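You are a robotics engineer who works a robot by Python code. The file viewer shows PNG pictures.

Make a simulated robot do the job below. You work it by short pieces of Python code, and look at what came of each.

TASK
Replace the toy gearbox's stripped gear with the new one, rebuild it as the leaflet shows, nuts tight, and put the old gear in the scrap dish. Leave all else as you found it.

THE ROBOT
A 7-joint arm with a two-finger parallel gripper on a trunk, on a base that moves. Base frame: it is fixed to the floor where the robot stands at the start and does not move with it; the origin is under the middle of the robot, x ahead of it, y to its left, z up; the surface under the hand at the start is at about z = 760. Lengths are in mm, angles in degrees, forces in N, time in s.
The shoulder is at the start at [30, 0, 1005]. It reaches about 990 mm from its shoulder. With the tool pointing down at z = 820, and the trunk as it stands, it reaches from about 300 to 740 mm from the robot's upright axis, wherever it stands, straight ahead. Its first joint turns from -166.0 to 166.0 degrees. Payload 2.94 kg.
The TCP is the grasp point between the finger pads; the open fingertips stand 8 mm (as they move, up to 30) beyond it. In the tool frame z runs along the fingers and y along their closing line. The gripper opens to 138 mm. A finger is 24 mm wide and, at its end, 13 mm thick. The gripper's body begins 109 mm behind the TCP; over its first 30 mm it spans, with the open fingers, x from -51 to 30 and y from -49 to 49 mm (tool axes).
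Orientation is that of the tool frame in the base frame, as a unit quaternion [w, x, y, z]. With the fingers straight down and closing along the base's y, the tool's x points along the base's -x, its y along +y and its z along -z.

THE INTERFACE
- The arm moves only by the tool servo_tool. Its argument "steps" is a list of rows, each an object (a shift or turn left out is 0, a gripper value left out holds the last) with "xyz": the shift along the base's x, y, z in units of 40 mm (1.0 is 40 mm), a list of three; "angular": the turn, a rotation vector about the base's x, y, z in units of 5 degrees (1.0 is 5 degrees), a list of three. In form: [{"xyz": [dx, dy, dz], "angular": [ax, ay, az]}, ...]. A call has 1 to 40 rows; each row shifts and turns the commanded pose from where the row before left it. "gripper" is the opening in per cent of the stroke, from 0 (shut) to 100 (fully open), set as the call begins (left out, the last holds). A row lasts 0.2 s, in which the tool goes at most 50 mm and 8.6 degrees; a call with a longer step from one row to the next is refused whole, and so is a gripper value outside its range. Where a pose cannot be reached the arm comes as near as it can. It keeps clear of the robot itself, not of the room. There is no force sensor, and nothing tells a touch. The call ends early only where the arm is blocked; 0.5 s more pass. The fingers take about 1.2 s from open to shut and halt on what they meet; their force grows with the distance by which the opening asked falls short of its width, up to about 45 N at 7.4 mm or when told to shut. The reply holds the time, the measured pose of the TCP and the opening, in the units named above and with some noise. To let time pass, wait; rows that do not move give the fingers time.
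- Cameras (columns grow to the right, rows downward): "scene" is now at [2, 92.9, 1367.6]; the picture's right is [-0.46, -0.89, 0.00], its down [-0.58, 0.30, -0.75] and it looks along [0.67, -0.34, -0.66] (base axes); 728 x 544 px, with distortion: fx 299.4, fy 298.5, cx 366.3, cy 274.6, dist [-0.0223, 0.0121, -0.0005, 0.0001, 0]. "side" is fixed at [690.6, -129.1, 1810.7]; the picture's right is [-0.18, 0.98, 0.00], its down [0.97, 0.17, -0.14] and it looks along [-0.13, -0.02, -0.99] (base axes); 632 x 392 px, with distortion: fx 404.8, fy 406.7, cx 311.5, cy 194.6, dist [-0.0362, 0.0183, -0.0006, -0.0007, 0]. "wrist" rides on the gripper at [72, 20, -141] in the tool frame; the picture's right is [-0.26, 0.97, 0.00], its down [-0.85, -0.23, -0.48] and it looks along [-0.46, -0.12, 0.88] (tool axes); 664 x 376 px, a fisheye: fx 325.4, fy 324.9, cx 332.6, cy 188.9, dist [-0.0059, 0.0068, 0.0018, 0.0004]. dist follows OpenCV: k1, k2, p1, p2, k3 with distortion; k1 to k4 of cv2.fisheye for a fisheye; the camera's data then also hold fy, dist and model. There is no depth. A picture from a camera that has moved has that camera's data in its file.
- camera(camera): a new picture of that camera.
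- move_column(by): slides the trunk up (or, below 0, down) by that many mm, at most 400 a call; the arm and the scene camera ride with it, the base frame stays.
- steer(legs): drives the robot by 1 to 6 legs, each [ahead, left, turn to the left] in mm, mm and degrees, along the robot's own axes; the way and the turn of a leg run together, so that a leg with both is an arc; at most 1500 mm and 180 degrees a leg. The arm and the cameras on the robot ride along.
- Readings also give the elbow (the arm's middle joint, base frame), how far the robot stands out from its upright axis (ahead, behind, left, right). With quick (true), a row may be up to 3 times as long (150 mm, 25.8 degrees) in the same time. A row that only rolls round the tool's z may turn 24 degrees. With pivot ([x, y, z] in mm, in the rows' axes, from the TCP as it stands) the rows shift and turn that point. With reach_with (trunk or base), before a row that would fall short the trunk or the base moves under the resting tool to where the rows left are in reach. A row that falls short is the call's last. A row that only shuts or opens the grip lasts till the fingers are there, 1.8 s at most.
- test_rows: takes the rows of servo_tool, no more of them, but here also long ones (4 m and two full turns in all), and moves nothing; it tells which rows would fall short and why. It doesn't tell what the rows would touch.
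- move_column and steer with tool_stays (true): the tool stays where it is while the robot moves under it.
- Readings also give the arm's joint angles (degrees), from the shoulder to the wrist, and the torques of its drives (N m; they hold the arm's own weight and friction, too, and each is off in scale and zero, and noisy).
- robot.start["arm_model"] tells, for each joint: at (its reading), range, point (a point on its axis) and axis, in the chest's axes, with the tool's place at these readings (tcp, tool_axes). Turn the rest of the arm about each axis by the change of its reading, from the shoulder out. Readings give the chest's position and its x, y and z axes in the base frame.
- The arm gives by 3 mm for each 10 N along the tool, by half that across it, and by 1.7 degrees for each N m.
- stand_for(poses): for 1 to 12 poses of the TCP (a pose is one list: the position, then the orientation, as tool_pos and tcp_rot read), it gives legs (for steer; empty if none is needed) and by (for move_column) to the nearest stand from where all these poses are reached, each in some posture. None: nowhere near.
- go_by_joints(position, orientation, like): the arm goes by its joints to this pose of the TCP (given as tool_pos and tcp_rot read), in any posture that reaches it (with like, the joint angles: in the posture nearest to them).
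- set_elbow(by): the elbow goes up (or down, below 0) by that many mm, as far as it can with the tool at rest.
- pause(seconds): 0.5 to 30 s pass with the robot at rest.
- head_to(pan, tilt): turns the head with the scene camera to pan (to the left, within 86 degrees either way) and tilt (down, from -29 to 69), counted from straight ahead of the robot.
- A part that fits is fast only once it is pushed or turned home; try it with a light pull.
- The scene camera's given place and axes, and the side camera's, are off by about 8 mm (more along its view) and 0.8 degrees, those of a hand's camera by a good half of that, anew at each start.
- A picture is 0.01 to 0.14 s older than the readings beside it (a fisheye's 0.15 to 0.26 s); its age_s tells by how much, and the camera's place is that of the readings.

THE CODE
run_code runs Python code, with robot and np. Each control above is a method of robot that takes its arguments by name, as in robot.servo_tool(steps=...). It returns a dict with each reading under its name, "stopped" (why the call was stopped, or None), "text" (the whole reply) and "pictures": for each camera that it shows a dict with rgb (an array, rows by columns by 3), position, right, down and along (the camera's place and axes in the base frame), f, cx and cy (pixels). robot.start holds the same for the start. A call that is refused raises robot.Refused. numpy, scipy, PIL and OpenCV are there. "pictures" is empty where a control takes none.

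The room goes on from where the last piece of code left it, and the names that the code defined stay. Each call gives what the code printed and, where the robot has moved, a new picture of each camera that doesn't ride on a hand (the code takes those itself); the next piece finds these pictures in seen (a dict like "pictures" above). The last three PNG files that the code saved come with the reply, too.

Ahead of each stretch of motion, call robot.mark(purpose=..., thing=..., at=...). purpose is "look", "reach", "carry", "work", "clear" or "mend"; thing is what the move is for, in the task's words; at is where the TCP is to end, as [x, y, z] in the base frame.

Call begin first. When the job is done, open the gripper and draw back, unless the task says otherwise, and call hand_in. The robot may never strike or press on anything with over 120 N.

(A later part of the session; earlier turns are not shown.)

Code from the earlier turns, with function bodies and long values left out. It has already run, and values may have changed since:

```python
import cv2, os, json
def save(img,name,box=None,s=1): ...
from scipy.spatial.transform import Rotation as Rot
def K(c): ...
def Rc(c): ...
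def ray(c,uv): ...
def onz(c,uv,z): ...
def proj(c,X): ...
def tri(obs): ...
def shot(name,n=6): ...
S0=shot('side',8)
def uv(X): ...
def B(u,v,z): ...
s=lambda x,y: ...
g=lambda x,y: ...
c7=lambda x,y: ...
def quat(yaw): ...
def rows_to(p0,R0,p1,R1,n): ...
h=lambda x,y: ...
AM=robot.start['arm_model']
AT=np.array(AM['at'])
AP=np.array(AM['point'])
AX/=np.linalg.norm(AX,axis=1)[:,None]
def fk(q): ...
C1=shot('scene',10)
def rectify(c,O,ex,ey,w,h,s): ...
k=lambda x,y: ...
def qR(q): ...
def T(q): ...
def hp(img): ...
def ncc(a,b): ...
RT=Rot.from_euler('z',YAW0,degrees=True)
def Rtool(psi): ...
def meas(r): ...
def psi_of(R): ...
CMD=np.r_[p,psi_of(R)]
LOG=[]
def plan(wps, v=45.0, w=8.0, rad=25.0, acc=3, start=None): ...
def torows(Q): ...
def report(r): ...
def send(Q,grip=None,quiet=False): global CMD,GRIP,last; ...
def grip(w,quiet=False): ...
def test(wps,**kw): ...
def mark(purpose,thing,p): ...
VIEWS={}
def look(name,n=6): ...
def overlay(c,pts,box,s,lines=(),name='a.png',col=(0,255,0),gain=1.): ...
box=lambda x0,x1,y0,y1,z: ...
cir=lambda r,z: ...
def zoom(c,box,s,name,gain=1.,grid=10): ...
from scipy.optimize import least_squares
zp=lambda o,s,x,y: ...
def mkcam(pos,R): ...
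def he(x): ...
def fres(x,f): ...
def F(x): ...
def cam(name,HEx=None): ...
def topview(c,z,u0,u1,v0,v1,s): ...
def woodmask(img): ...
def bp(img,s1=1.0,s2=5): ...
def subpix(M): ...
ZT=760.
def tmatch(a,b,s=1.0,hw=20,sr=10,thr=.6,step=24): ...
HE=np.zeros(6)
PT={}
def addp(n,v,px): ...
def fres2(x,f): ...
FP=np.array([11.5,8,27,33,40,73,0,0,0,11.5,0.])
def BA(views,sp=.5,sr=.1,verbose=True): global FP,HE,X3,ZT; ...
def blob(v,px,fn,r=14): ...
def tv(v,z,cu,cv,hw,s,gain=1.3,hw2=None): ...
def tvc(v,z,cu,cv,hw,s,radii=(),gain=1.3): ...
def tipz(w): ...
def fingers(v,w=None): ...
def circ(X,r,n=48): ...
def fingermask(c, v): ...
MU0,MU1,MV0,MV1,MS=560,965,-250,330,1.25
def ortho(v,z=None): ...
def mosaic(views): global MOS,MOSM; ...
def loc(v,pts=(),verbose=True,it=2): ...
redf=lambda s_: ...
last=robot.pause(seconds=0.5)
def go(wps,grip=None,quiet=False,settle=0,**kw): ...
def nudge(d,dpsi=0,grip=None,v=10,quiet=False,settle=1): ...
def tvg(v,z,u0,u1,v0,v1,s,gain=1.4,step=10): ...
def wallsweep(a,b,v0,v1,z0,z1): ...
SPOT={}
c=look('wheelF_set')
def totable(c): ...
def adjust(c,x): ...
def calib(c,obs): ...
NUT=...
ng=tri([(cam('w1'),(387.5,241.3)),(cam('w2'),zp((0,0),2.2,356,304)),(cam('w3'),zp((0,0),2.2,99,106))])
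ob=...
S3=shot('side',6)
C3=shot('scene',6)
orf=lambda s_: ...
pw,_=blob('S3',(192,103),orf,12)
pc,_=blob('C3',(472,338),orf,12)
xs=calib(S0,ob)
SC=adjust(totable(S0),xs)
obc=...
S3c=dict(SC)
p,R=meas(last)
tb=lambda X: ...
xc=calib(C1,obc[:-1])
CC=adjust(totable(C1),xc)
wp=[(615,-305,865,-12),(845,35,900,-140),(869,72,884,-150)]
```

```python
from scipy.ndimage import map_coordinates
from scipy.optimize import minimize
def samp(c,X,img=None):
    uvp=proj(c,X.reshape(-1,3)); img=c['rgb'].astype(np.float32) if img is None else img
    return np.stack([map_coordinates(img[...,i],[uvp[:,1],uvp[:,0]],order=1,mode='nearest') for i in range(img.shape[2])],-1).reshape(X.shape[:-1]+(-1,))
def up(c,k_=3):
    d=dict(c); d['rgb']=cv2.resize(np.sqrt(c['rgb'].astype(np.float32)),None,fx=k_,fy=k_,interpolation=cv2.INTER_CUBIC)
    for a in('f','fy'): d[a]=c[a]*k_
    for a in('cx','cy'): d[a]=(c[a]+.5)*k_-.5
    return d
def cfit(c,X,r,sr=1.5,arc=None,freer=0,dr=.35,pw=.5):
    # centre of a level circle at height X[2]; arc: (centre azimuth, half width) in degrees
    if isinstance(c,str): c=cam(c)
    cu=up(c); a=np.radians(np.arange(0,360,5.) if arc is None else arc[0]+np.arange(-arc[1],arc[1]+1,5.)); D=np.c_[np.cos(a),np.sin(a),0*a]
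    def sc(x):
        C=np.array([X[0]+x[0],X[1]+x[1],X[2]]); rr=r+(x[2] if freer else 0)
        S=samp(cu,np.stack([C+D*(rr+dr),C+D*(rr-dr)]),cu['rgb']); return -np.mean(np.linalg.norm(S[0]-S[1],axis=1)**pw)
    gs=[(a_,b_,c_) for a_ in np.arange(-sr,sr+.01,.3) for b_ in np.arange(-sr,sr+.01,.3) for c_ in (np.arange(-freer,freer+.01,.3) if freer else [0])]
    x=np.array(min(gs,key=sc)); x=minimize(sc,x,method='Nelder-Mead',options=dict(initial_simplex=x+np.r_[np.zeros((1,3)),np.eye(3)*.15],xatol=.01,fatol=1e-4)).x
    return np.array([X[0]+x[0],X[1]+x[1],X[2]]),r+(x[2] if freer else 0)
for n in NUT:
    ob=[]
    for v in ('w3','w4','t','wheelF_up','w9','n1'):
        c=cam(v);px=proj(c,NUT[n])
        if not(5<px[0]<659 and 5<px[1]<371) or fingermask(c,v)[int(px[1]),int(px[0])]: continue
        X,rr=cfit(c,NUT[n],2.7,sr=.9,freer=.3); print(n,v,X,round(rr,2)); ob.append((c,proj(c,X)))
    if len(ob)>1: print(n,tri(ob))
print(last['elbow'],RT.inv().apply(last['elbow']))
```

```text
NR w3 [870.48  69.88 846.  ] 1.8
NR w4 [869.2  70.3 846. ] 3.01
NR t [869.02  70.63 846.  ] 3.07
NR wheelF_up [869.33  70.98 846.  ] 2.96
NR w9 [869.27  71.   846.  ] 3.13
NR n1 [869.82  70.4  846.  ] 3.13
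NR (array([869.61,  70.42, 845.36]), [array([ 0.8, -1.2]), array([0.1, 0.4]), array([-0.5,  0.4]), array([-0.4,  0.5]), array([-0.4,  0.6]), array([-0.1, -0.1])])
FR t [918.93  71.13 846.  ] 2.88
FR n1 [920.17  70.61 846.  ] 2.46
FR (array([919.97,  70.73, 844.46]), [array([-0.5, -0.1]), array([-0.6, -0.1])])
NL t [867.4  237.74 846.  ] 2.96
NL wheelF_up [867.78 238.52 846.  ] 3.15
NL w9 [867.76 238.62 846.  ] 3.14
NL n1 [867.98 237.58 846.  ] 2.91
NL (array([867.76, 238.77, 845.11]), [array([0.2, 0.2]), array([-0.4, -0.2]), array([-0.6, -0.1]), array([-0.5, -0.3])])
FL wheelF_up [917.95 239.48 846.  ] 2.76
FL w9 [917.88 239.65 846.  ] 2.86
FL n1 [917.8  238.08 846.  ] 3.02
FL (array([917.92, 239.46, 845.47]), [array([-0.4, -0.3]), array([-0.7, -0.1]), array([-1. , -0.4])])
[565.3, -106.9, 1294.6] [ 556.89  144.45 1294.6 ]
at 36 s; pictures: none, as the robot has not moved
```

```python
import time
def tmatch2(a,b,hw=18,sr=4,step=22,thr=.65):
    fa,ma,ra=ORT[a];fb,mb,rb=ORT[b];ca,cb=cam(a),cam(b);ok=ma&mb&(ra>.55)&(rb>.55);out=[]
    for y in range(hw+sr,fa.shape[0]-hw-sr,step):
        for x in range(hw+sr,fa.shape[1]-hw-sr,step):
            if ok[y-hw:y+hw+1,x-hw:x+hw+1].mean()<.98: continue
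            r=subpix(cv2.matchTemplate(fb[y-hw-sr:y+hw+sr+1,x-hw-sr:x+hw+sr+1],fa[y-hw:y+hw+1,x-hw:x+hw+1],cv2.TM_CCOEFF_NORMED))
            if r is None or r[1]<thr: continue
            d=r[0]-sr;H=r[2][::-1,::-1]
            out.append(np.r_[proj(ca,[MU1-y/MS,MV1-x/MS,ZT]),proj(cb,[MU1-(y+d[1])/MS,MV1-(x+d[0])/MS,ZT]),np.linalg.cholesky(H/(1.03-r[1])*12).T.ravel()])
    return np.array(out)
def BA2(views,pairs,sig={}):
    global HE,FP,ZT,X3,ORT
    ORT={v:ortho(v) for v in views}
    grp={p_:tmatch2(*p_) for p_ in pairs}; grp={k_:v for k_,v in grp.items() if len(v)>3}; print({k_:len(v) for k_,v in grp.items()})
    names=[n for n in PT if sum(v in views for v in PT[n])>=2]
    X0=[tri([(cam(v),px) for v,px in PT[n].items() if v in views])[0] for n in names]
    nv=len(views);nf=len(FP);sw=np.array([[sig.get(v,1.)] for v in views])
    def cams(x):
        t,R=he(x[:6]);out={}
        for i,v in enumerate(views):
            d=x[7+nf+6*i:7+nf+6*i+6];Rt=Rot.from_rotvec(d[3:],degrees=True)*VIEWS[v]['R'];p=VIEWS[v]['p']+d[:3]
            out[v]=mkcam(p+Rt.apply(t),Rt*R);out[v]['pf']=p;out[v]['Rf']=Rt
        return out
    def parts(x):
        cs=cams(x);f=x[7:7+nf];d=x[7+nf:7+nf+6*nv].reshape(-1,6);X=x[7+nf+6*nv:].reshape(-1,3)
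        r1=fres2(x[:6],f)
        r2=np.concatenate([np.einsum('nij,nj->ni',m[:,4:].reshape(-1,2,2),(onz(cs[a],m[:,:2],x[6])-onz(cs[b],m[:,2:4],x[6]))[:,:2]).ravel() for (a,b),m in grp.items()])
        r3=np.concatenate([proj(cs[v],X[i])-px for i,n in enumerate(names) for v,px in PT[n].items() if v in views])
        pr=np.r_[x[:3]/4,x[3:6]/.5,(f[1]-8)/1.,f[10]/.5,(d[:,:3]/.8/sw).ravel(),(d[:,3:]/.08/sw).ravel()]
        return r1,r2,r3,pr
    rob=lambda r:np.sign(r)*np.sqrt(2*4*(np.sqrt(1+r*r/4)-1))
    def F(x):
        r1,r2,r3,pr=parts(x); return np.r_[rob(r1/.6),rob(r2/.6),rob(r3/.3),pr]
    d0=np.array([np.r_[VIEWS[v].get('pf',VIEWS[v]['p'])-VIEWS[v]['p'],(VIEWS[v].get('Rf',VIEWS[v]['R'])*VIEWS[v]['R'].inv()).as_rotvec(degrees=True)] for v in views])
    so=least_squares(F,np.r_[HE,ZT,FP,d0.ravel(),np.ravel(X0)],max_nfev=12);x=so.x
    sd=np.sqrt(np.diag(np.linalg.inv(so.jac.T@so.jac)))
    HE=x[:6].copy();ZT=x[6];FP=x[7:7+nf].copy();cs=cams(x)
    for v in views: VIEWS[v]['pf']=cs[v]['pf'];VIEWS[v]['Rf']=cs[v]['Rf']
    X3=dict(zip(names,x[7+nf+6*nv:].reshape(-1,3)))
    r1,r2,r3,pr=parts(x)
    print('HE',HE,'+-',sd[:6],'ZT',ZT,sd[6]);print('FP',FP);print('rms',[round(float(np.sqrt((r**2).mean())),2) for r in (r1,r2,r3) if len(r)])
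    for i,v in enumerate(views): print(v,x[7+nf+6*i:7+nf+6*i+6])
    for i,n in enumerate(names): print(n,X3[n],len(PT[n]))
def vis(v,X,m=6):
    c=cam(v);px=proj(c,X)
    return m<px[0]<663-m and m<px[1]<375-m and not fingermask(c,v)[int(px[1]),int(px[0])] and c['rgb'][int(px[1]),int(px[0])].sum()>0
PT={}
vs=['w2','w3','w4','w6','t','w9','wheelF_g','wheelF_up','n1']
SCR={'scNR':[847.8,54,766.5],'scNL':[845.5,255,766.5],'scFR':[941.8,55,766.5],'scFL':[939.5,256,766.5]}
for n,X in SCR.items():
    for v in vs:
        if (n[2]=='N')==(v!='n1') and vis(v,X,4):
            px,rr=blob(v,proj(cam(v),X),lambda s_:s_.sum(2)<(s_.sum(2).min()+np.median(s_.sum(2)))/2,4) if proj(cam(v),X)[1]>5 else (None,0)
            if px is not None: print(n,v,onz(cam(v),px,766.5),round(rr,2)); addp(n,v,px)
for n in NUT:
    for v in vs[2:]:
        if vis(v,NUT[n]) and not (n=='NR' and v in('w4',)):
            X,rr=cfit(cam(v),NUT[n]-[0,0,.5],3.0,sr=.9); addp('nut'+n,v,proj(cam(v),X))
t0=time.time()
BA2(['w1']+vs,[('w1','w2'),('w2','w3'),('w3','w4'),('w4','w6'),('w6','t'),('t','w9'),('w3','w9'),('w9','wheelF_g'),('wheelF_up','t'),('wheelF_up','w9'),('n1','w3'),('n1','t'),('n1','wheelF_up'),('n1','w2'),('w3','w6'),('w6','wheelF_g')],dict(w1=2,w2=2,w3=2,w4=2))
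print(time.time()-t0)
```

```text
scNR w3 [847.96  54.28 766.5 ] 2.08
scNR w4 [847.81  54.07 766.5 ] 2.64
scNR w6 [848.09  54.13 766.5 ] 2.71
scNR t [847.67  54.09 766.5 ] 2.69
scNR w9 [847.24  53.98 766.5 ] 2.69
scNR wheelF_g [847.3   53.99 766.5 ] 2.68
scNR wheelF_up [847.28  53.94 766.5 ] 2.7
scNL w2 [846.28 255.93 766.5 ] 1.38
scNL w3 [845.89 255.46 766.5 ] 1.88
scNL w4 [845.73 255.44 766.5 ] 2.28
scNL w6 [845.75 255.45 766.5 ] 2.25
scNL t [845.65 255.38 766.5 ] 2.22
scFR n1 [942.12  54.86 766.5 ] 2.93
{('w1', 'w2'): 4, ('w2', 'w3'): 83, ('w3', 'w4'): 107, ('w4', 'w6'): 121, ('w6', 't'): 122, ('t', 'w9'): 47, ('w3', 'w9'): 61, ('w9', 'wheelF_g'): 62, ('wheelF_up', 't'): 52, ('wheelF_up', 'w9'): 65, ('n1', 'w3'): 86, ('n1', 't'): 88, ('n1', 'wheelF_up'): 59, ('n1', 'w2'): 46, ('w3', 'w6'): 107, ('w6', 'wheelF_g'): 46}
HE [ 0.49 -4.84  4.05 -0.32  0.24 -0.17] +- [0.29 0.17 1.11 0.03 0.03 0.07] ZT 760.2248875454866 1.3419094417174982
FP [11.84  7.75 28.77 32.44 39.79 72.67  3.95  4.2  -0.58 11.27  0.29]
rms [0.59, 0.27, 0.22]
w1 [ 0.54  1.63  0.13  0.12 -0.01 -0.01]
w2 [ 0.86  1.59  0.69 -0.11 -0.04 -0.08]
w3 [ 0.74  1.83 -0.61 -0.01  0.06  0.04]
w4 [ 0.29 -0.08  0.46 -0.12 -0.02 -0.05]
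w6 [ 0.08  0.39 -0.52 -0.11 -0.05 -0.  ]
t [-0.65 -0.02 -0.83 -0.01 -0.05 -0.11]
w9 [-0.54 -1.98 -0.49 -0.02  0.14  0.03]
wheelF_g [-0.45  0.78 -0.64  0.03  0.01  0.08]
wheelF_up [ 0.45  0.47  0.96  0.06 -0.01  0.1 ]
n1 [ 0.5  -0.88  1.36 -0.11  0.07 -0.06]
scNR [847.4   55.13 769.83] 7
scNL [845.33 253.92 769.68] 5
nutNR [869.32  71.32 845.98] 6
nutFR [918.82  71.37 846.79] 2
nutNL [867.68 238.39 846.18] 6
nutFL [917.41 239.02 846.34] 4
2.968100070953369
at 36 s; pictures: none, as the robot has not moved
```

```python
mosaic(['w2','w3','w4','w6','t','w9','wheelF_up','n1'])
for n in NUT: NUT[n]=X3['nut'+n].copy(); NUT[n][2]=846.1
NUT['FR'][:2]=[919.2,71.6]
tip=loc('n1')
def roll(psi,step=23.,quiet=False,settle=0):
    d=psi-CMD[3]; n=int(np.ceil(abs(d)/step+0.8)); w=np.ones(n); 
    if n>2: w[0]=w[-1]=.6
    Q=np.tile(CMD,(n+1,1)); Q[1:,3]+=d*np.cumsum(w)/w.sum()
    return send(np.vstack([Q]+[Q[-1:]]*settle),None,quiet)
nudge(np.r_[NUT['NR'][:2],835.5]-tip,v=9,settle=0)
grip(0)
look('n2');loc('n2')
Q=np.tile(CMD,(16,1));Q[:,3]+=np.arange(16)*20
print(robot.test_rows(steps=torows(Q))['text'])
overlay(cam('n2'),[],(280,110,400,220),7,[circ(NUT['NR'],12),circ(NUT['NR'],3)],'a.png',gain=1.6)
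```

```text
n1 n 183 rms 0.43 corr [ 0.49 -0.94  1.34 -0.1   0.07 -0.06] sd [0.02 0.04 0.03] 
    TCP [869.14  69.98 884.44] tip [869.13  70.   854.44] rot [0.05 0.02 0.01] true-cmd [ 0.14 -2.02  0.44]
t 36.8 cmd [ 869.19   73.31  865.06 -150.  ] err [ 1.17 -1.59 -0.46] rot [ 0.15 -0.05  0.18] w 33.0 stop None 
   q [-9.3, 57.0, -23.6, 67.9, 23.1, 59.4, 134.0] tq [0.11, -17.73, -1.97, -5.35, 0.02, -0.09, 0.06]
t 37.8 cmd [ 869.19   73.31  865.06 -150.  ] err [ 1.34 -1.95 -0.66] rot [ 0.15 -0.05  0.06] w 24.3 stop None 
   q [-9.3, 57.0, -23.6, 67.9, 23.1, 59.4, 134.0] tq [-0.28, -17.64, -1.19, -5.63, 0.24, 0.49, -0.03]
n2 n 179 rms 0.43 corr [-1.42 -0.33  0.53 -0.06 -0.02 -0.02] sd [0.02 0.05 0.03] 
    TCP [869.11  71.03 864.93] tip [869.15  71.08 834.93] rot [ 0.1  -0.07  0.04] true-cmd [-0.08 -2.28 -0.13]
every row is in reach
at 38 s; pictures: scene, side, a.png
```

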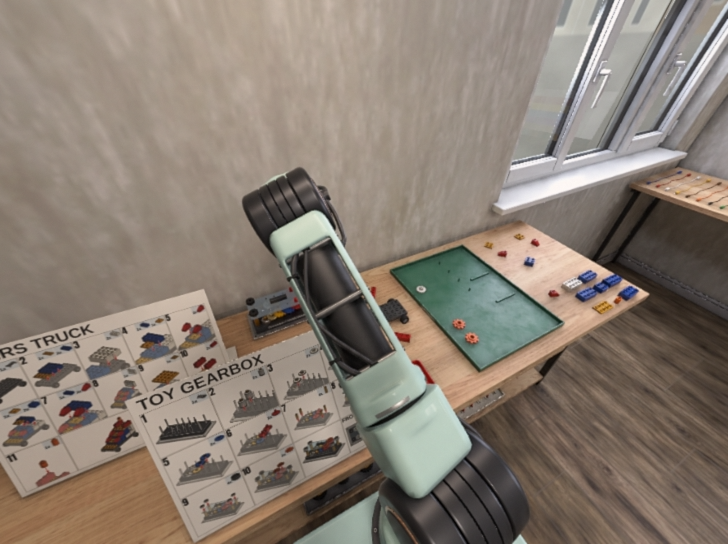

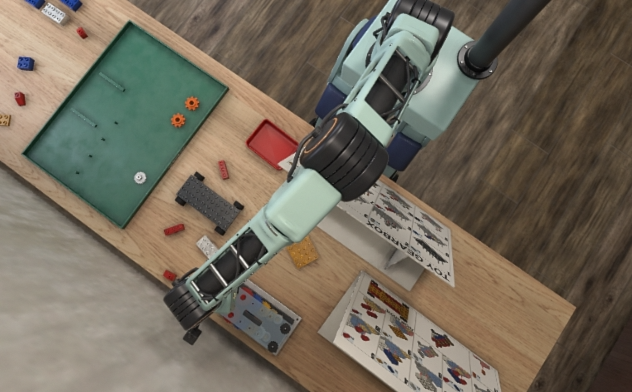

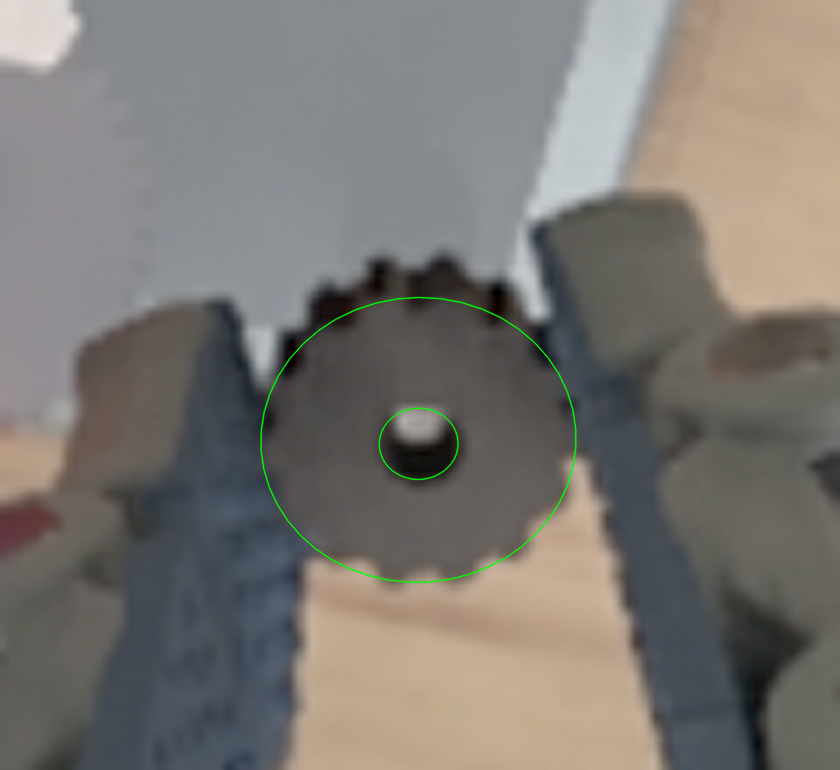

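```python
mark('work','near right nut',(869.3,71.3,868))
roll(-148)
roll(-140)
roll(160,settle=1)
look('n3');loc('n3')
save(np.hstack([overlay(cam(v),[],(280,110,400,220),6,[circ(NUT['NR'],12),circ(NUT['NR'],3)],None,gain=1.6) for v in('n2','n3')]),'a.png')
print(RT.inv().apply(last['elbow']))
```

```text
t 38.3 cmd [ 869.19   73.31  865.06 -148.  ] err [ 1.34 -1.95 -0.66] rot [0.1  0.05 0.02] w 24.3 stop None 
   q [-9.1, 57.0, -23.2, 67.8, 22.8, 59.5, 132.3] tq [-0.11, -17.96, -1.87, -5.6, -0.06, 0.2, -0.17]
t 38.9 cmd [ 869.19   73.31  865.06 -140.  ] err [ 1.34 -1.95 -0.66] rot [ 0.23  0.28 -0.39] w 24.3 stop None 
   q [-8.2, 56.9, -21.6, 67.5, 21.2, 59.6, 125.5] tq [-0.95, -18.95, -1.1, -6.64, 0.23, -0.02, -0.01]
t 42.1 cmd [869.19  73.31 865.06 160.  ] err [ 0.4  -2.07 -0.96] rot [-0.11 -0.01  0.07] w 24.3 stop None 
   q [24.0, 61.4, 39.8, 67.8, -39.0, 63.8, -142.3] tq [-1.43, -17.84, 6.58, -5.39, 0.2, -0.61, 0.07]
n3 n 45 rms 0.62 corr [-0.43 -0.06  1.73 -0.07  0.04 -0.4 ] sd [0.06 0.11 0.15] 
    TCP [869.16  71.19 865.83] tip [869.14  71.09 835.83] rot [-0.19  0.03 -0.33] true-cmd [-0.03 -2.12  0.77]
[ 556.76   -9.07 1268.9 ]
at 42 s; pictures: scene, side, a.png
```

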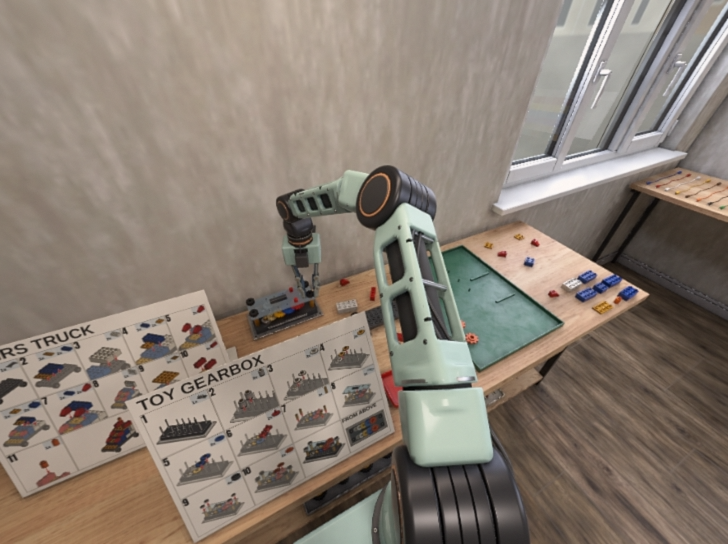

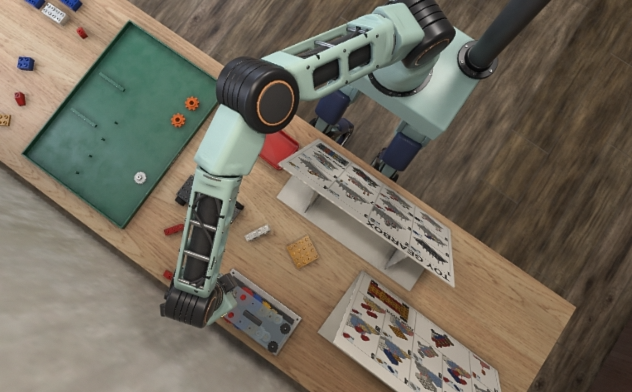

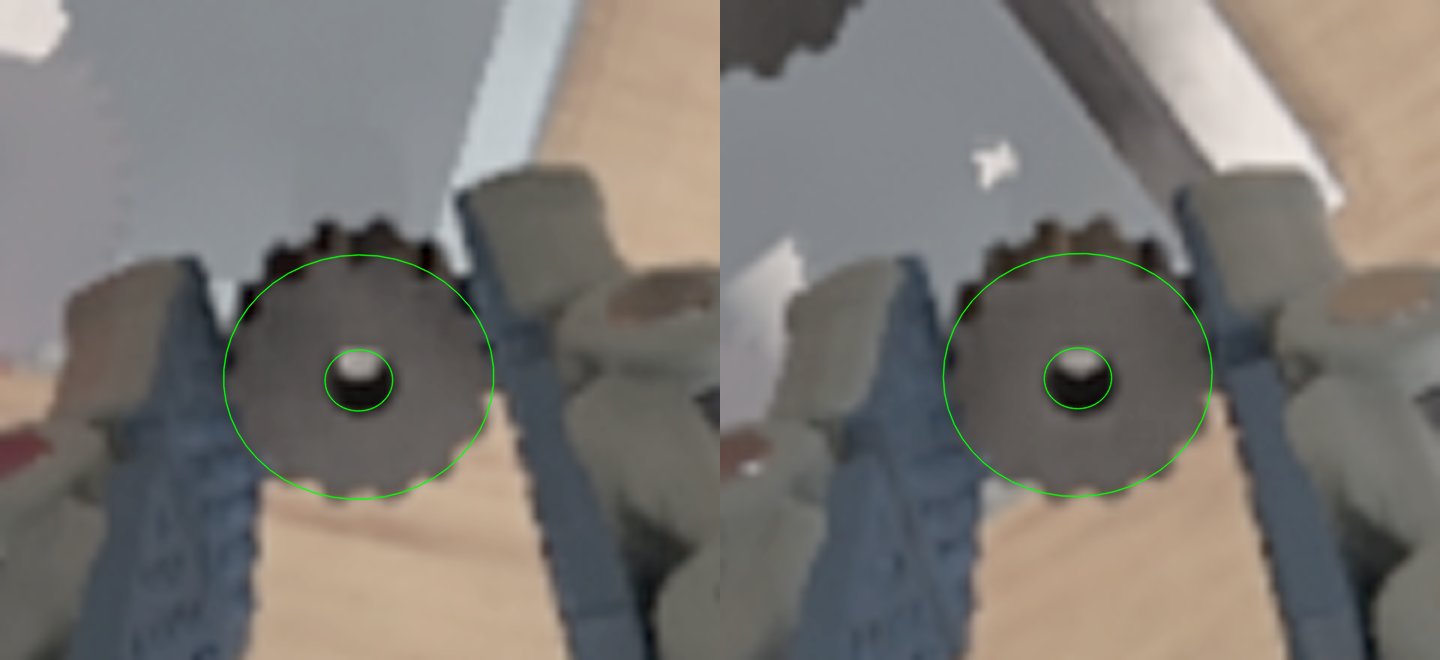

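```python
def nutview(vs,n,name='a.png',s_=6):
    save(np.hstack([overlay(cam(v),[],(295,125,385,210),s_,[circ(NUT[n],12),circ(NUT[n],3)],None,gain=1.6) for v in vs]),name)
grip(32,quiet=True)
roll(-180,quiet=True)
grip(0)
look('n4');loc('n4')
nudge([0,0,3.0],settle=0,quiet=True)
roll(180,settle=1)
look('n5');loc('n5')
nutview(['n2','n4','n5'],'NR')
```

```text
t 47.5 cmd [ 869.19   73.31  865.06 -180.  ] err [-0.19 -2.45  0.44] rot [-0.27  0.17 -0.04] w 24.4 stop None 
   q [-13.1, 58.7, -30.8, 67.7, 29.6, 61.2, 160.9] tq [-1.12, -18.0, -2.48, -5.46, 0.24, 0.11, 0.05]
n4 n 112 rms 0.51 corr [ 0.    0.34 -0.03  0.07 -0.1  -0.06] sd [0.05 0.06 0.06] 
    TCP [869.01  71.2  865.47] tip [868.97  71.09 835.47] rot [-0.21  0.08 -0.1 ] true-cmd [-0.19 -2.11  0.41]
t 51.8 cmd [869.19  73.31 868.06 180.  ] err [ 1.84 -1.61 -1.76] rot [-0.31 -0.19 -0.04] w 24.4 stop None 
   q [25.6, 62.6, 43.4, 67.8, -42.6, 64.9, -160.5] tq [-0.93, -20.02, 6.65, -5.12, 0.2, 0.36, -0.03]
n5 n 113 rms 0.68 corr [-1.09 -0.9   0.14  0.15  0.16 -0.5 ] sd [0.06 0.06 0.06] 
    TCP [869.94  70.81 866.44] tip [869.96  70.73 836.44] rot [-0.16 -0.03 -0.54] true-cmd [ 0.75 -2.5  -1.62]
at 52 s; pictures: scene, side, a.png
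```

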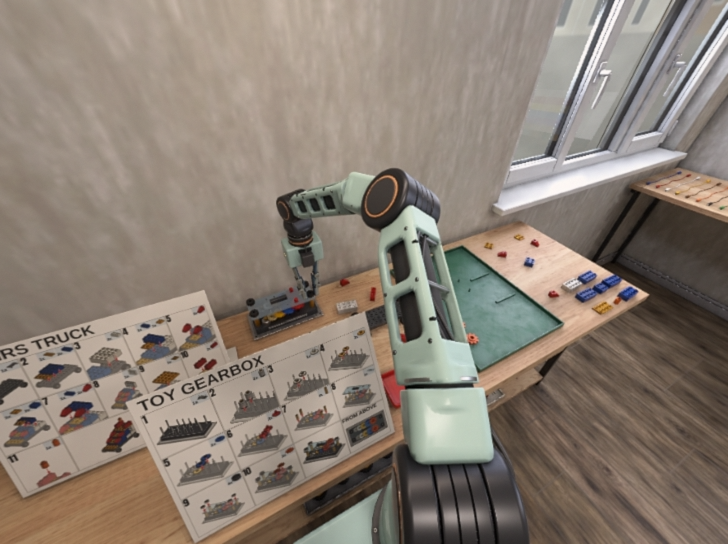

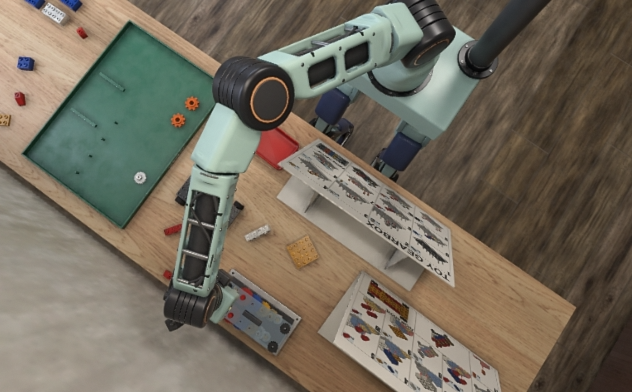

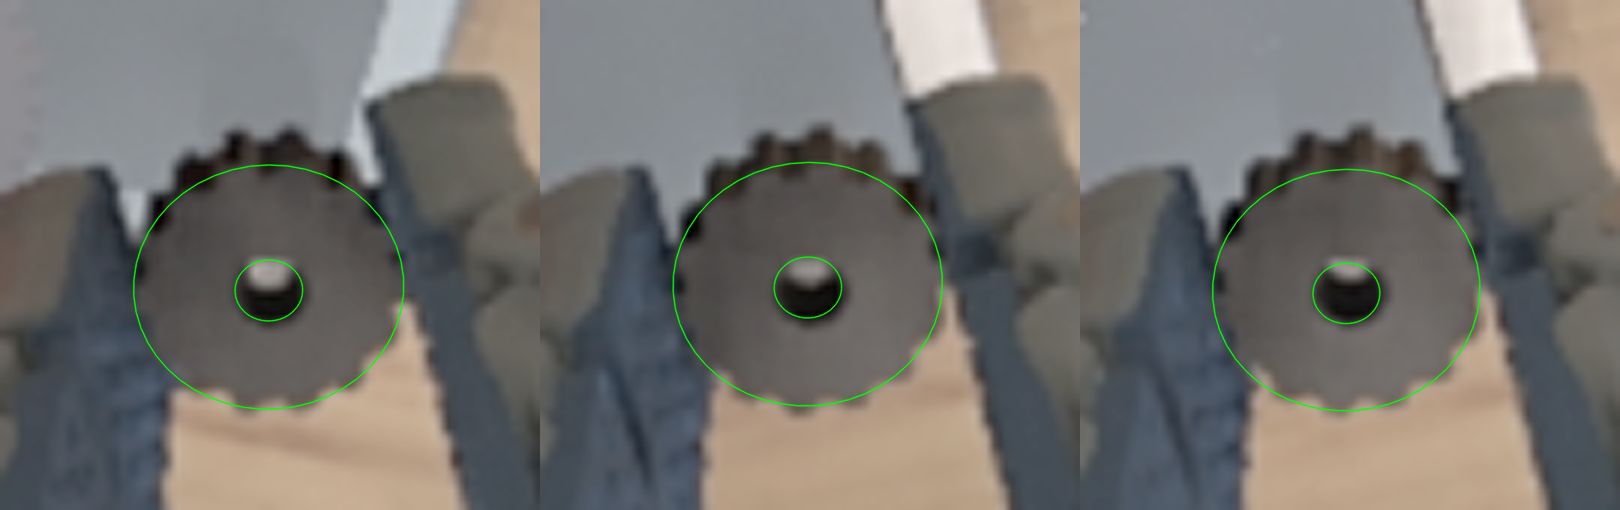

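```python
def studedge(v,ztop):
    # profile through the nut's bore along the camera's direction
    img=VIEWS[v]['rgb'].astype(float).mean(2); return np.round(img[163:184,339:342].mean(1)).astype(int)
for v in('n2','n3','n4','n5'): print(v,studedge(v,0))
def unstroke(a,b,pull=3.0,back=1.8,tag='s'):
    nudge([0,0,-back],grip=32,quiet=True,settle=0)
    roll(a,quiet=True)
    grip(0,quiet=True)
    nudge([0,0,pull],settle=0,quiet=True)
    roll(b,settle=1)
    look(tag);t=loc(tag);print(studedge(tag,0))
    return VIEWS[tag]['pf'][2]-CMD[2]
lag=unstroke(-180,180,tag='n6')
nutview(['n4','n5','n6'],'NR')
```

```text
n2 [ 47  48  48  47  50  89 115 113 108  77  23   4   4   4   3  14  31  50  53  54  54]
n3 [ 50  51  50  47  49  85 111 112  74  37   8   4   5   4   3  15  32  51  53  51  50]
n4 [ 44  44  45  45  48  77  99 100  66  32   6   3   4   3   3  16  36  57  60  60  61]
n5 [ 47  48  48  47  51  84 106  98  48  11   4   6   5   4   4  18  41  62  66  66  65]
t 61.4 cmd [869.19  73.31 869.26 180.  ] err [-0.37 -2.32 -1.06] rot [-0.39  0.15  0.07] w 24.2 stop None 
   q [25.4, 62.1, 43.1, 67.9, -42.0, 65.2, -160.8] tq [-0.95, -19.93, 8.08, -6.14, 0.21, -0.76, 0.05]
n6 n 77 rms 1.71 corr [-0.26  0.1  -0.3   0.03  0.01 -2.08] sd [0.08 0.08 0.14] 
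    TCP [868.57  71.1  867.9 ] tip [868.48  70.91 837.9 ] rot [-0.36  0.17 -2.01] true-cmd [-0.62 -2.21 -1.36]
[45 45 36 27 28 16  6  6  6  5  4  3  4 19 53 66 68 66 64 64 63]
at 61 s; pictures: scene, side, a.png
```

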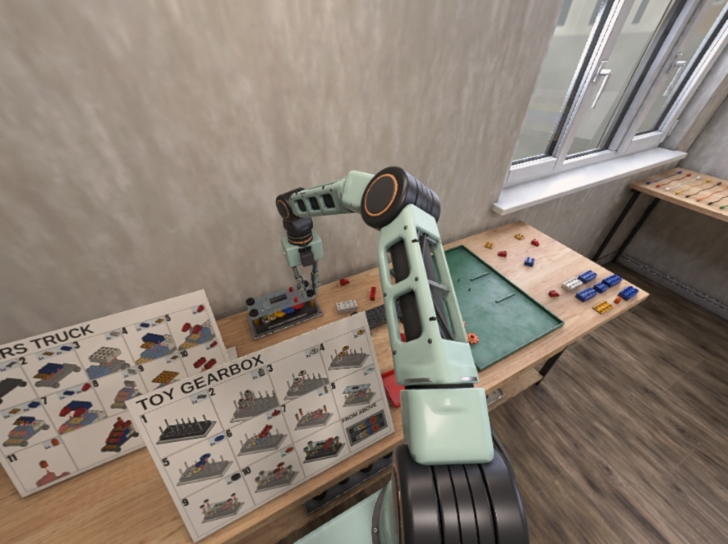

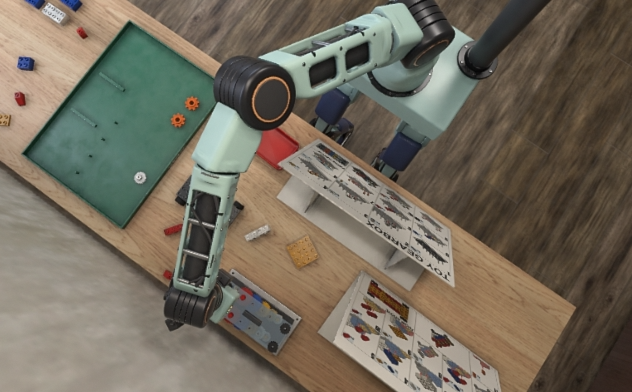

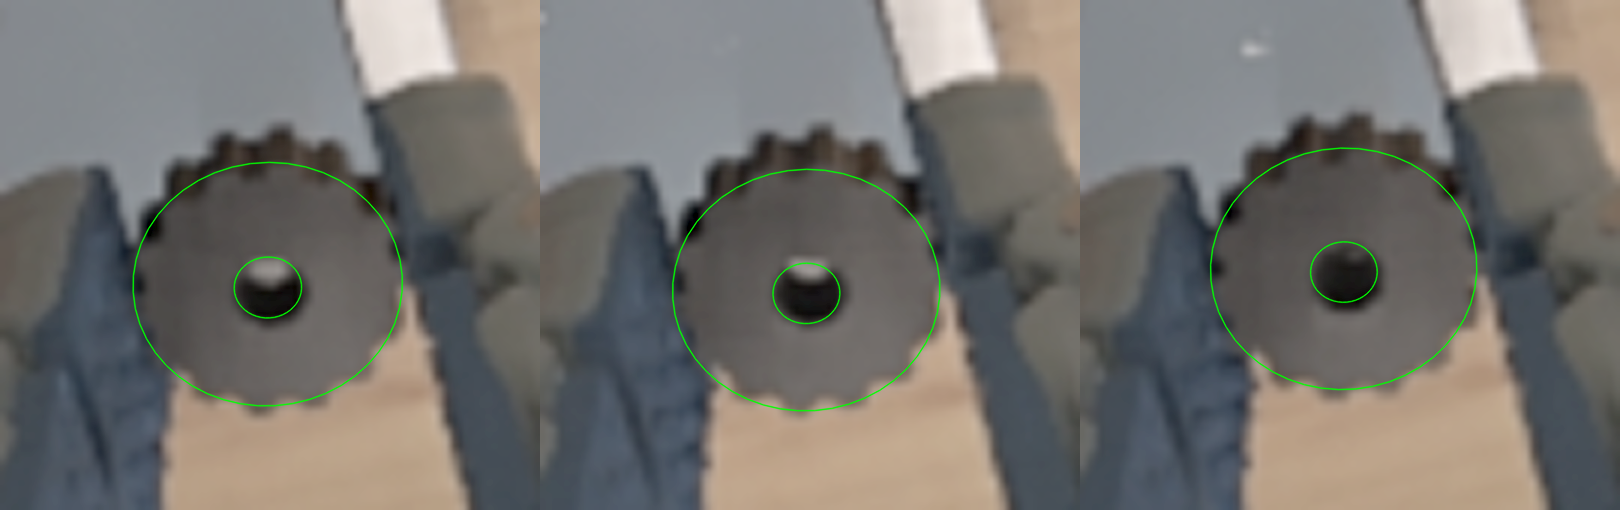

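```python
def jac(q):
    R=np.eye(3);t=np.zeros(3);pts=[];ax=[]
    for i in range(7):
        pts.append(R@AP[i]+t);ax.append(R@AX[i])
        Ri=Rot.from_rotvec(AX[i]*np.radians(q[i]-AT[i])).as_matrix()
        t=t+R@(AP[i]-Ri@AP[i]);R=R@Ri
    return np.array(pts),np.array(ax),R@np.array(AM['tcp'])+t
def gfeat(q):
    pts,ax,tcp=jac(q); cs=[(pts[2],2),(pts[3],3),(pts[4],4),(pts[5],5),((pts[6]+tcp)/2,6)]
    Fm=np.zeros((7,len(cs)))
    for k_,(c_,lk) in enumerate(cs):
        for j in range(lk+1): Fm[j,k_]=ax[j]@np.cross(c_-pts[j],[0,0,9.81])/1000
    return Fm
for i,L in enumerate(LOG): print(i,L[0],L[1]['gripper_width'],L[1]['joint torques'])
```

```text
0 [ 770.  -60. 1000.   10.] 51.9 [0.46, -14.81, 1.98, -5.73, 0.06, -0.04, 0.05]
1 [838.  85. 955.  25.] 51.9 [0.56, -16.68, 2.65, -5.56, 0.05, -0.06, -0.01]
2 [869. 115. 897.  40.] 51.9 [0.6, -18.04, 2.78, -5.54, -0.02, -0.05, 0.1]
3 [867.61 114.86 871.82  40.  ] 29.3 [-0.06, -18.04, 2.63, -5.38, -0.07, -0.05, 0.12]
4 [867.91 116.96 869.82  40.  ] 25.7 [0.36, -17.54, 2.78, -5.15, -0.06, 0.01, 0.02]
5 [867.91 116.96 869.82  40.  ] 20.6 [0.24, -17.59, 2.79, -5.41, -0.03, 0.03, 0.06]
6 [867.91 116.96 890.82  40.  ] 20.6 [0.14, -17.56, 2.88, -5.84, -0.01, 0.13, 0.02]
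7 [ 555. -305.  822.   40.] 20.6 [-0.3, -15.47, 2.08, -4.35, -0.12, -0.06, 0.15]
8 [ 555.  -305.   798.5   40. ] 20.6 [0.53, -12.99, 2.28, -4.13, -0.02, -0.21, 0.01]
9 [ 555.  -305.   799.8   40. ] 27.4 [0.38, -13.87, 2.06, -3.69, -0.06, -0.05, 0.06]
10 [918.3 117.2 885.    0. ] 27.4 [0.74, -19.51, 1.81, -6.01, -0.03, -0.04, 0.02]
11 [918.58 118.43 871.06   0.  ] 27.4 [0.82, -18.98, 1.52, -5.69, -0.07, -0.03, 0.02]
12 [918.58 118.43 871.06   0.  ] 20.9 [0.19, -19.24, 1.52, -6.21, -0.05, 0.03, 0.08]
13 [918.58 118.43 892.06   0.  ] 20.9 [0.26, -18.9, 1.58, -6.38, -0.05, 0.1, 0.04]
14 [ 615.  -305.   799.8    0. ] 20.9 [-0.68, -14.05, 1.72, -4.27, 0.07, -0.2, 0.06]
15 [ 615.  -305.   801.3    0. ] 32.4 [0.19, -15.89, 1.54, -4.83, -0.03, 0.09, 0.08]
16 [ 869.   72.  884. -150.] 33.0 [0.64, -18.12, -1.83, -5.46, -0.01, -0.09, 0.01]
17 [ 869.19   73.31  865.06 -150.  ] 33.0 [0.11, -17.73, -1.97, -5.35, 0.02, -0.09, 0.06]
18 [ 869.19   73.31  865.06 -150.  ] 24.3 [-0.28, -17.64, -1.19, -5.63, 0.24, 0.49, -0.03]
19 [ 869.19   73.31  865.06 -148.  ] 24.3 [-0.11, -17.96, -1.87, -5.6, -0.06, 0.2, -0.17]
20 [ 869.19   73.31  865.06 -140.  ] 24.3 [-0.95, -18.95, -1.1, -6.64, 0.23, -0.02, -0.01]
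21 [869.19  73.31 865.06 160.  ] 24.3 [-1.43, -17.84, 6.58, -5.39, 0.2, -0.61, 0.07]
22 [869.19  73.31 865.06 160.  ] 32.0 [0.3, -17.38, 4.98, -4.98, -0.05, 0.01, 0.12]
23 [ 869.19   73.31  865.06 -180.  ] 32.0 [0.09, -17.2, -2.73, -5.38, 0.04, -0.09, 0.14]
24 [ 869.19   73.31  865.06 -180.  ] 24.4 [-1.12, -18.0, -2.48, -5.46, 0.24, 0.11, 0.05]
25 [ 869.19   73.31  868.06 -180.  ] 24.4 [-0.03, -21.07, -2.77, -6.37, 0.27, 0.29, -0.02]
26 [869.19  73.31 868.06 180.  ] 24.4 [-0.93, -20.02, 6.65, -5.12, 0.2, 0.36, -0.03]
27 [869.19  73.31 866.26 180.  ] 32.4 [0.46, -17.19, 5.43, -4.7, -0.02, 0.01, 0.05]
28 [ 869.19   73.31  866.26 -180.  ] 32.0 [0.94, -17.81, -3.02, -4.99, 0.02, -0.11, 0.11]
29 [ 869.19   73.31  866.26 -180.  ] 24.2 [-1.63, -18.34, -1.63, -5.43, 0.51, 0.19, 0.1]
30 [ 869.19   73.31  869.26 -180.  ] 24.2 [-2.29, -20.69, -2.27, -5.98, 0.48, 0.7, -0.02]
31 [869.19  73.31 869.26 180.  ] 24.2 [-0.95, -19.93, 8.08, -6.14, 0.21, -0.76, 0.05]
at 61 s; pictures: none, as the robot has not moved
```

```python
def unstroke(a,b,pull=3.0,back=1.9,tag='s'):
    nudge([0,0,-back],grip=32,quiet=True,settle=0)
    roll(a,quiet=True); free=last['joint torques'][1]
    grip(0,quiet=True)
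    nudge([0,0,pull],settle=0,quiet=True); t1=last['joint torques'][1]
    roll(b,settle=2)
    look(tag);t=loc(tag);print(free,t1,last['joint torques'][1],studedge(tag,0))
    return VIEWS[tag]['pf'][2]-CMD[2],last['joint torques'][1]-free
for i in range(2):
    lag,dt=unstroke(-180,180,tag='n%d'%(7+i))
    if lag>-.6 or dt>-1.2: break
nutview(['n6','n7','n%d'%(7+i)],'NR')
```

```text
t 71.6 cmd [869.19  73.31 870.36 180.  ] err [-0.31 -1.96 -1.86] rot [-0.16  0.2   0.29] w 24.6 stop None 
   q [25.4, 62.1, 43.0, 67.9, -41.7, 65.1, -161.1] tq [-1.04, -19.33, 7.33, -5.23, 0.32, -0.73, 0.02]
n7 n 112 rms 0.51 corr [-0.67 -0.16  0.2   0.02 -0.03 -0.31] sd [0.06 0.06 0.06] 
    TCP [868.21  71.2  868.7 ] tip [868.12  71.12 838.7 ] rot [-0.14  0.17 -0.02] true-cmd [-0.98 -2.12 -1.66]
-18.05 -19.96 -19.33 [46 48 47 38 13  5  6  7  6  5  5  3  3  7 29 52 69 68 66 65 64]
t 81.3 cmd [869.19  73.31 871.46 180.  ] err [ 0.25 -1.03 -0.26] rot [-0.05  0.22  0.18] w 24.4 stop None 
   q [25.1, 61.7, 42.5, 67.5, -40.9, 65.5, -161.5] tq [-0.07, -17.76, 5.01, -4.72, -0.08, -0.08, 0.13]
n8 n 111 rms 0.61 corr [-0.81 -0.66 -0.27  0.09  0.07 -0.55] sd [0.06 0.06 0.06] 
    TCP [868.63  71.62 870.93] tip [868.48  71.64 840.93] rot [ 0.04  0.29 -0.37] true-cmd [-0.56 -1.69 -0.53]
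-17.53 -20.86 -17.76 [48 49 49 55 68 60 41 11  1  0  1  0  0  0  4 27 52 66 67 66 65]
at 81 s; pictures: scene, side, a.png
```

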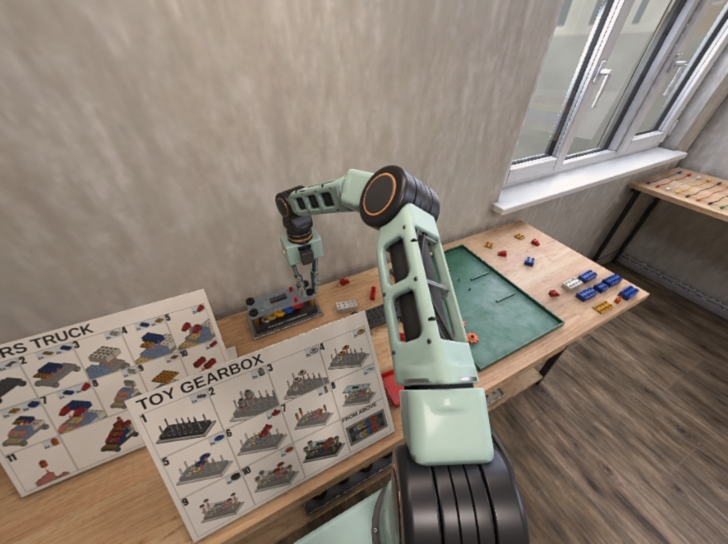

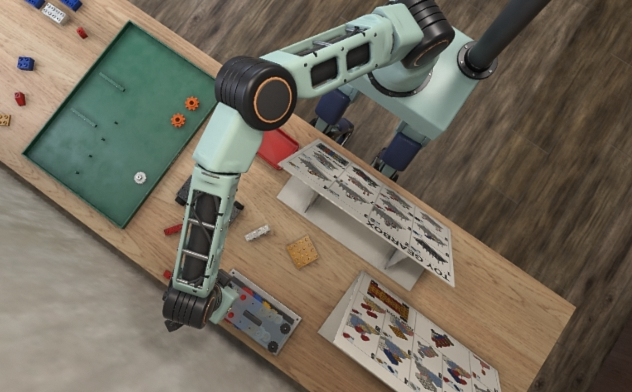

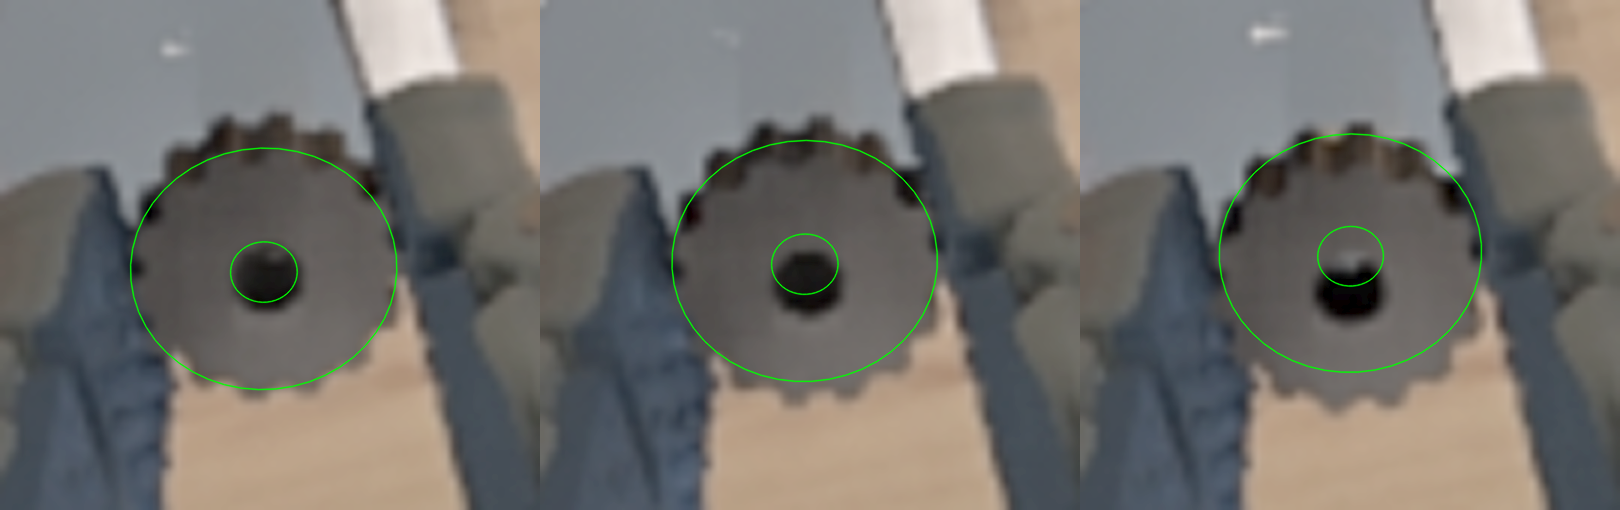

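```python
mark('carry','near right nut',(505,-362,797))
nudge([0,0,22],v=10)
look('n9');loc('n9')
overlay(cam('n9'),[],(280,90,400,220),8,[circ([*NUT['NR'][:2],z],3) for z in (832.5,841.5)],'a.png',gain=1.6)
```

```text
t 82.5 cmd [869.19  73.31 893.46 180.  ] err [-0.7  -1.37 -1.76] rot [-0.03  0.11 -0.04] w 24.4 stop None 
   q [25.3, 59.8, 43.2, 67.2, -39.9, 67.4, -161.8] tq [0.51, -17.68, 5.29, -5.16, -0.04, 0.11, -0.02]
n9 n 113 rms 0.50 corr [ 0.05 -0.58  1.96 -0.08  0.03  0.03] sd [0.08 0.07 0.07] 
    TCP [868.54  71.37 893.66] tip [868.47  71.31 863.66] rot [-0.1   0.14 -0.02] true-cmd [-0.65 -1.95  0.2 ]
at 83 s; pictures: scene, side, a.png
```

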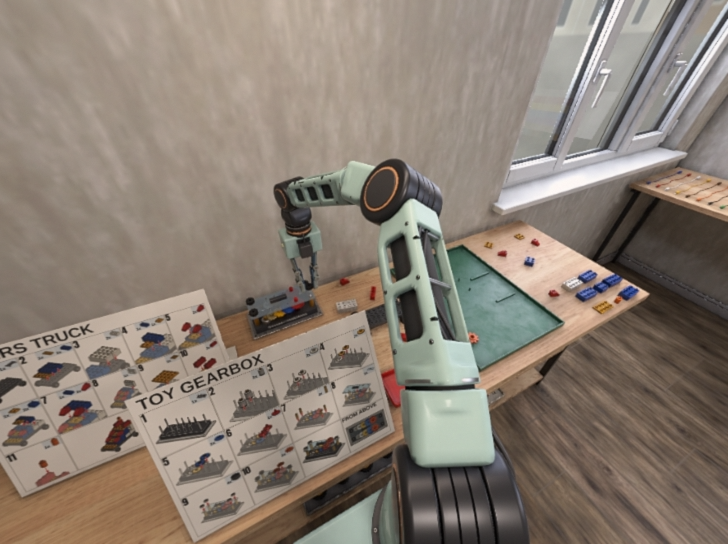

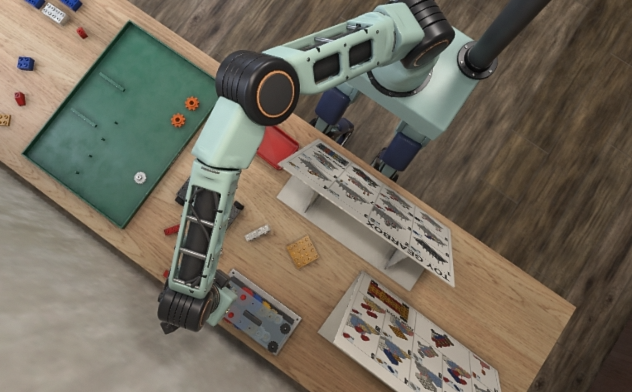

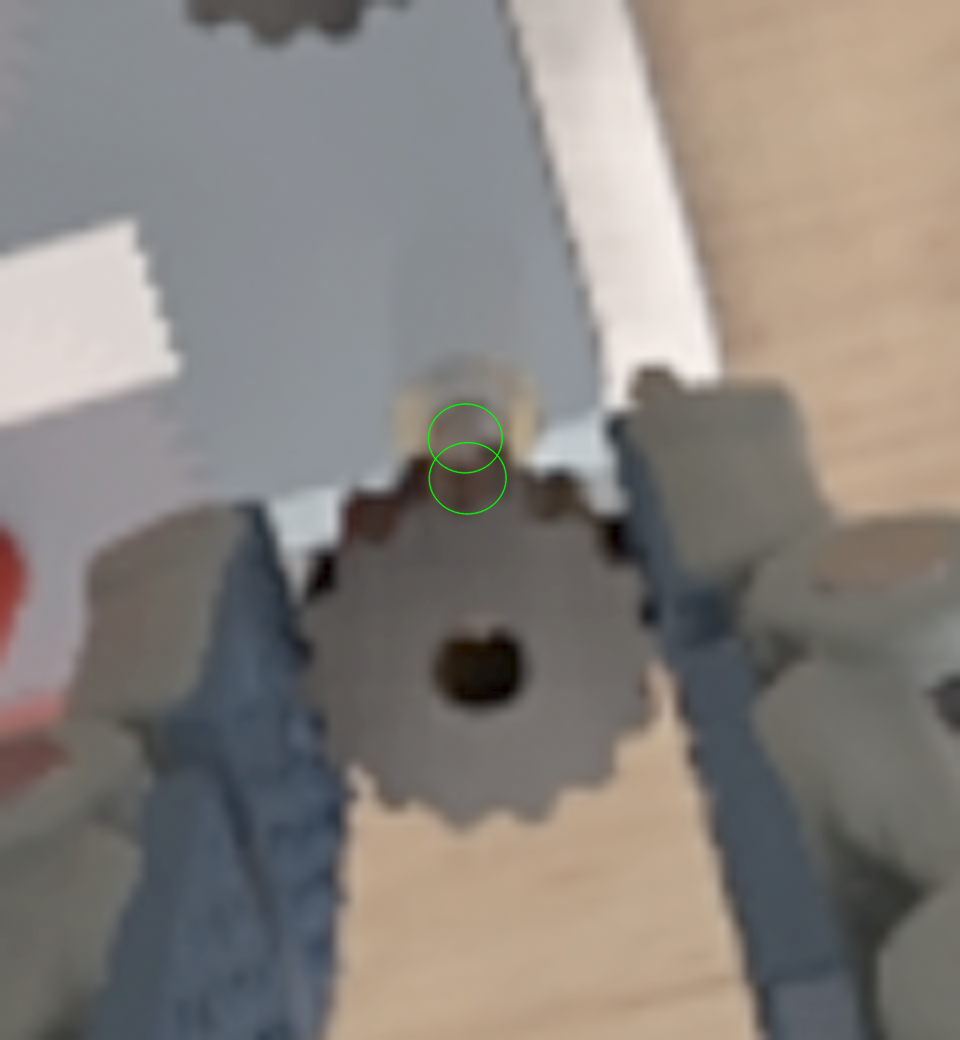

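```python
wp=[(CMD[0]-14,CMD[1]-16,905,172),(515,-350,865,48),(505,-362,802,40,25),(505,-362,795.3,40,5)]
test(wp,rad=40,w=8.4)
go(wp,settle=1,rad=40,w=8.4)
c=look('NR_set'); zoom(c,(260,90,420,230),5,'a.png',1.3)
SPOT['NR']=dict(cmd=CMD.copy(),p=meas(last)[0])
```

```text
every row is in reach
t 87.4 cmd [ 505.  -362.   795.3   40. ] err [-0.85 -0.15  0.1 ] rot [-0.13 -0.22 -0.16] w 24.4 stop None 
   q [69.4, 50.2, 11.3, 93.4, -14.3, 37.6, -90.3] tq [0.88, -14.28, 1.58, -3.91, -0.08, -0.46, -0.02]
at 87 s; pictures: scene, side, a.png
```

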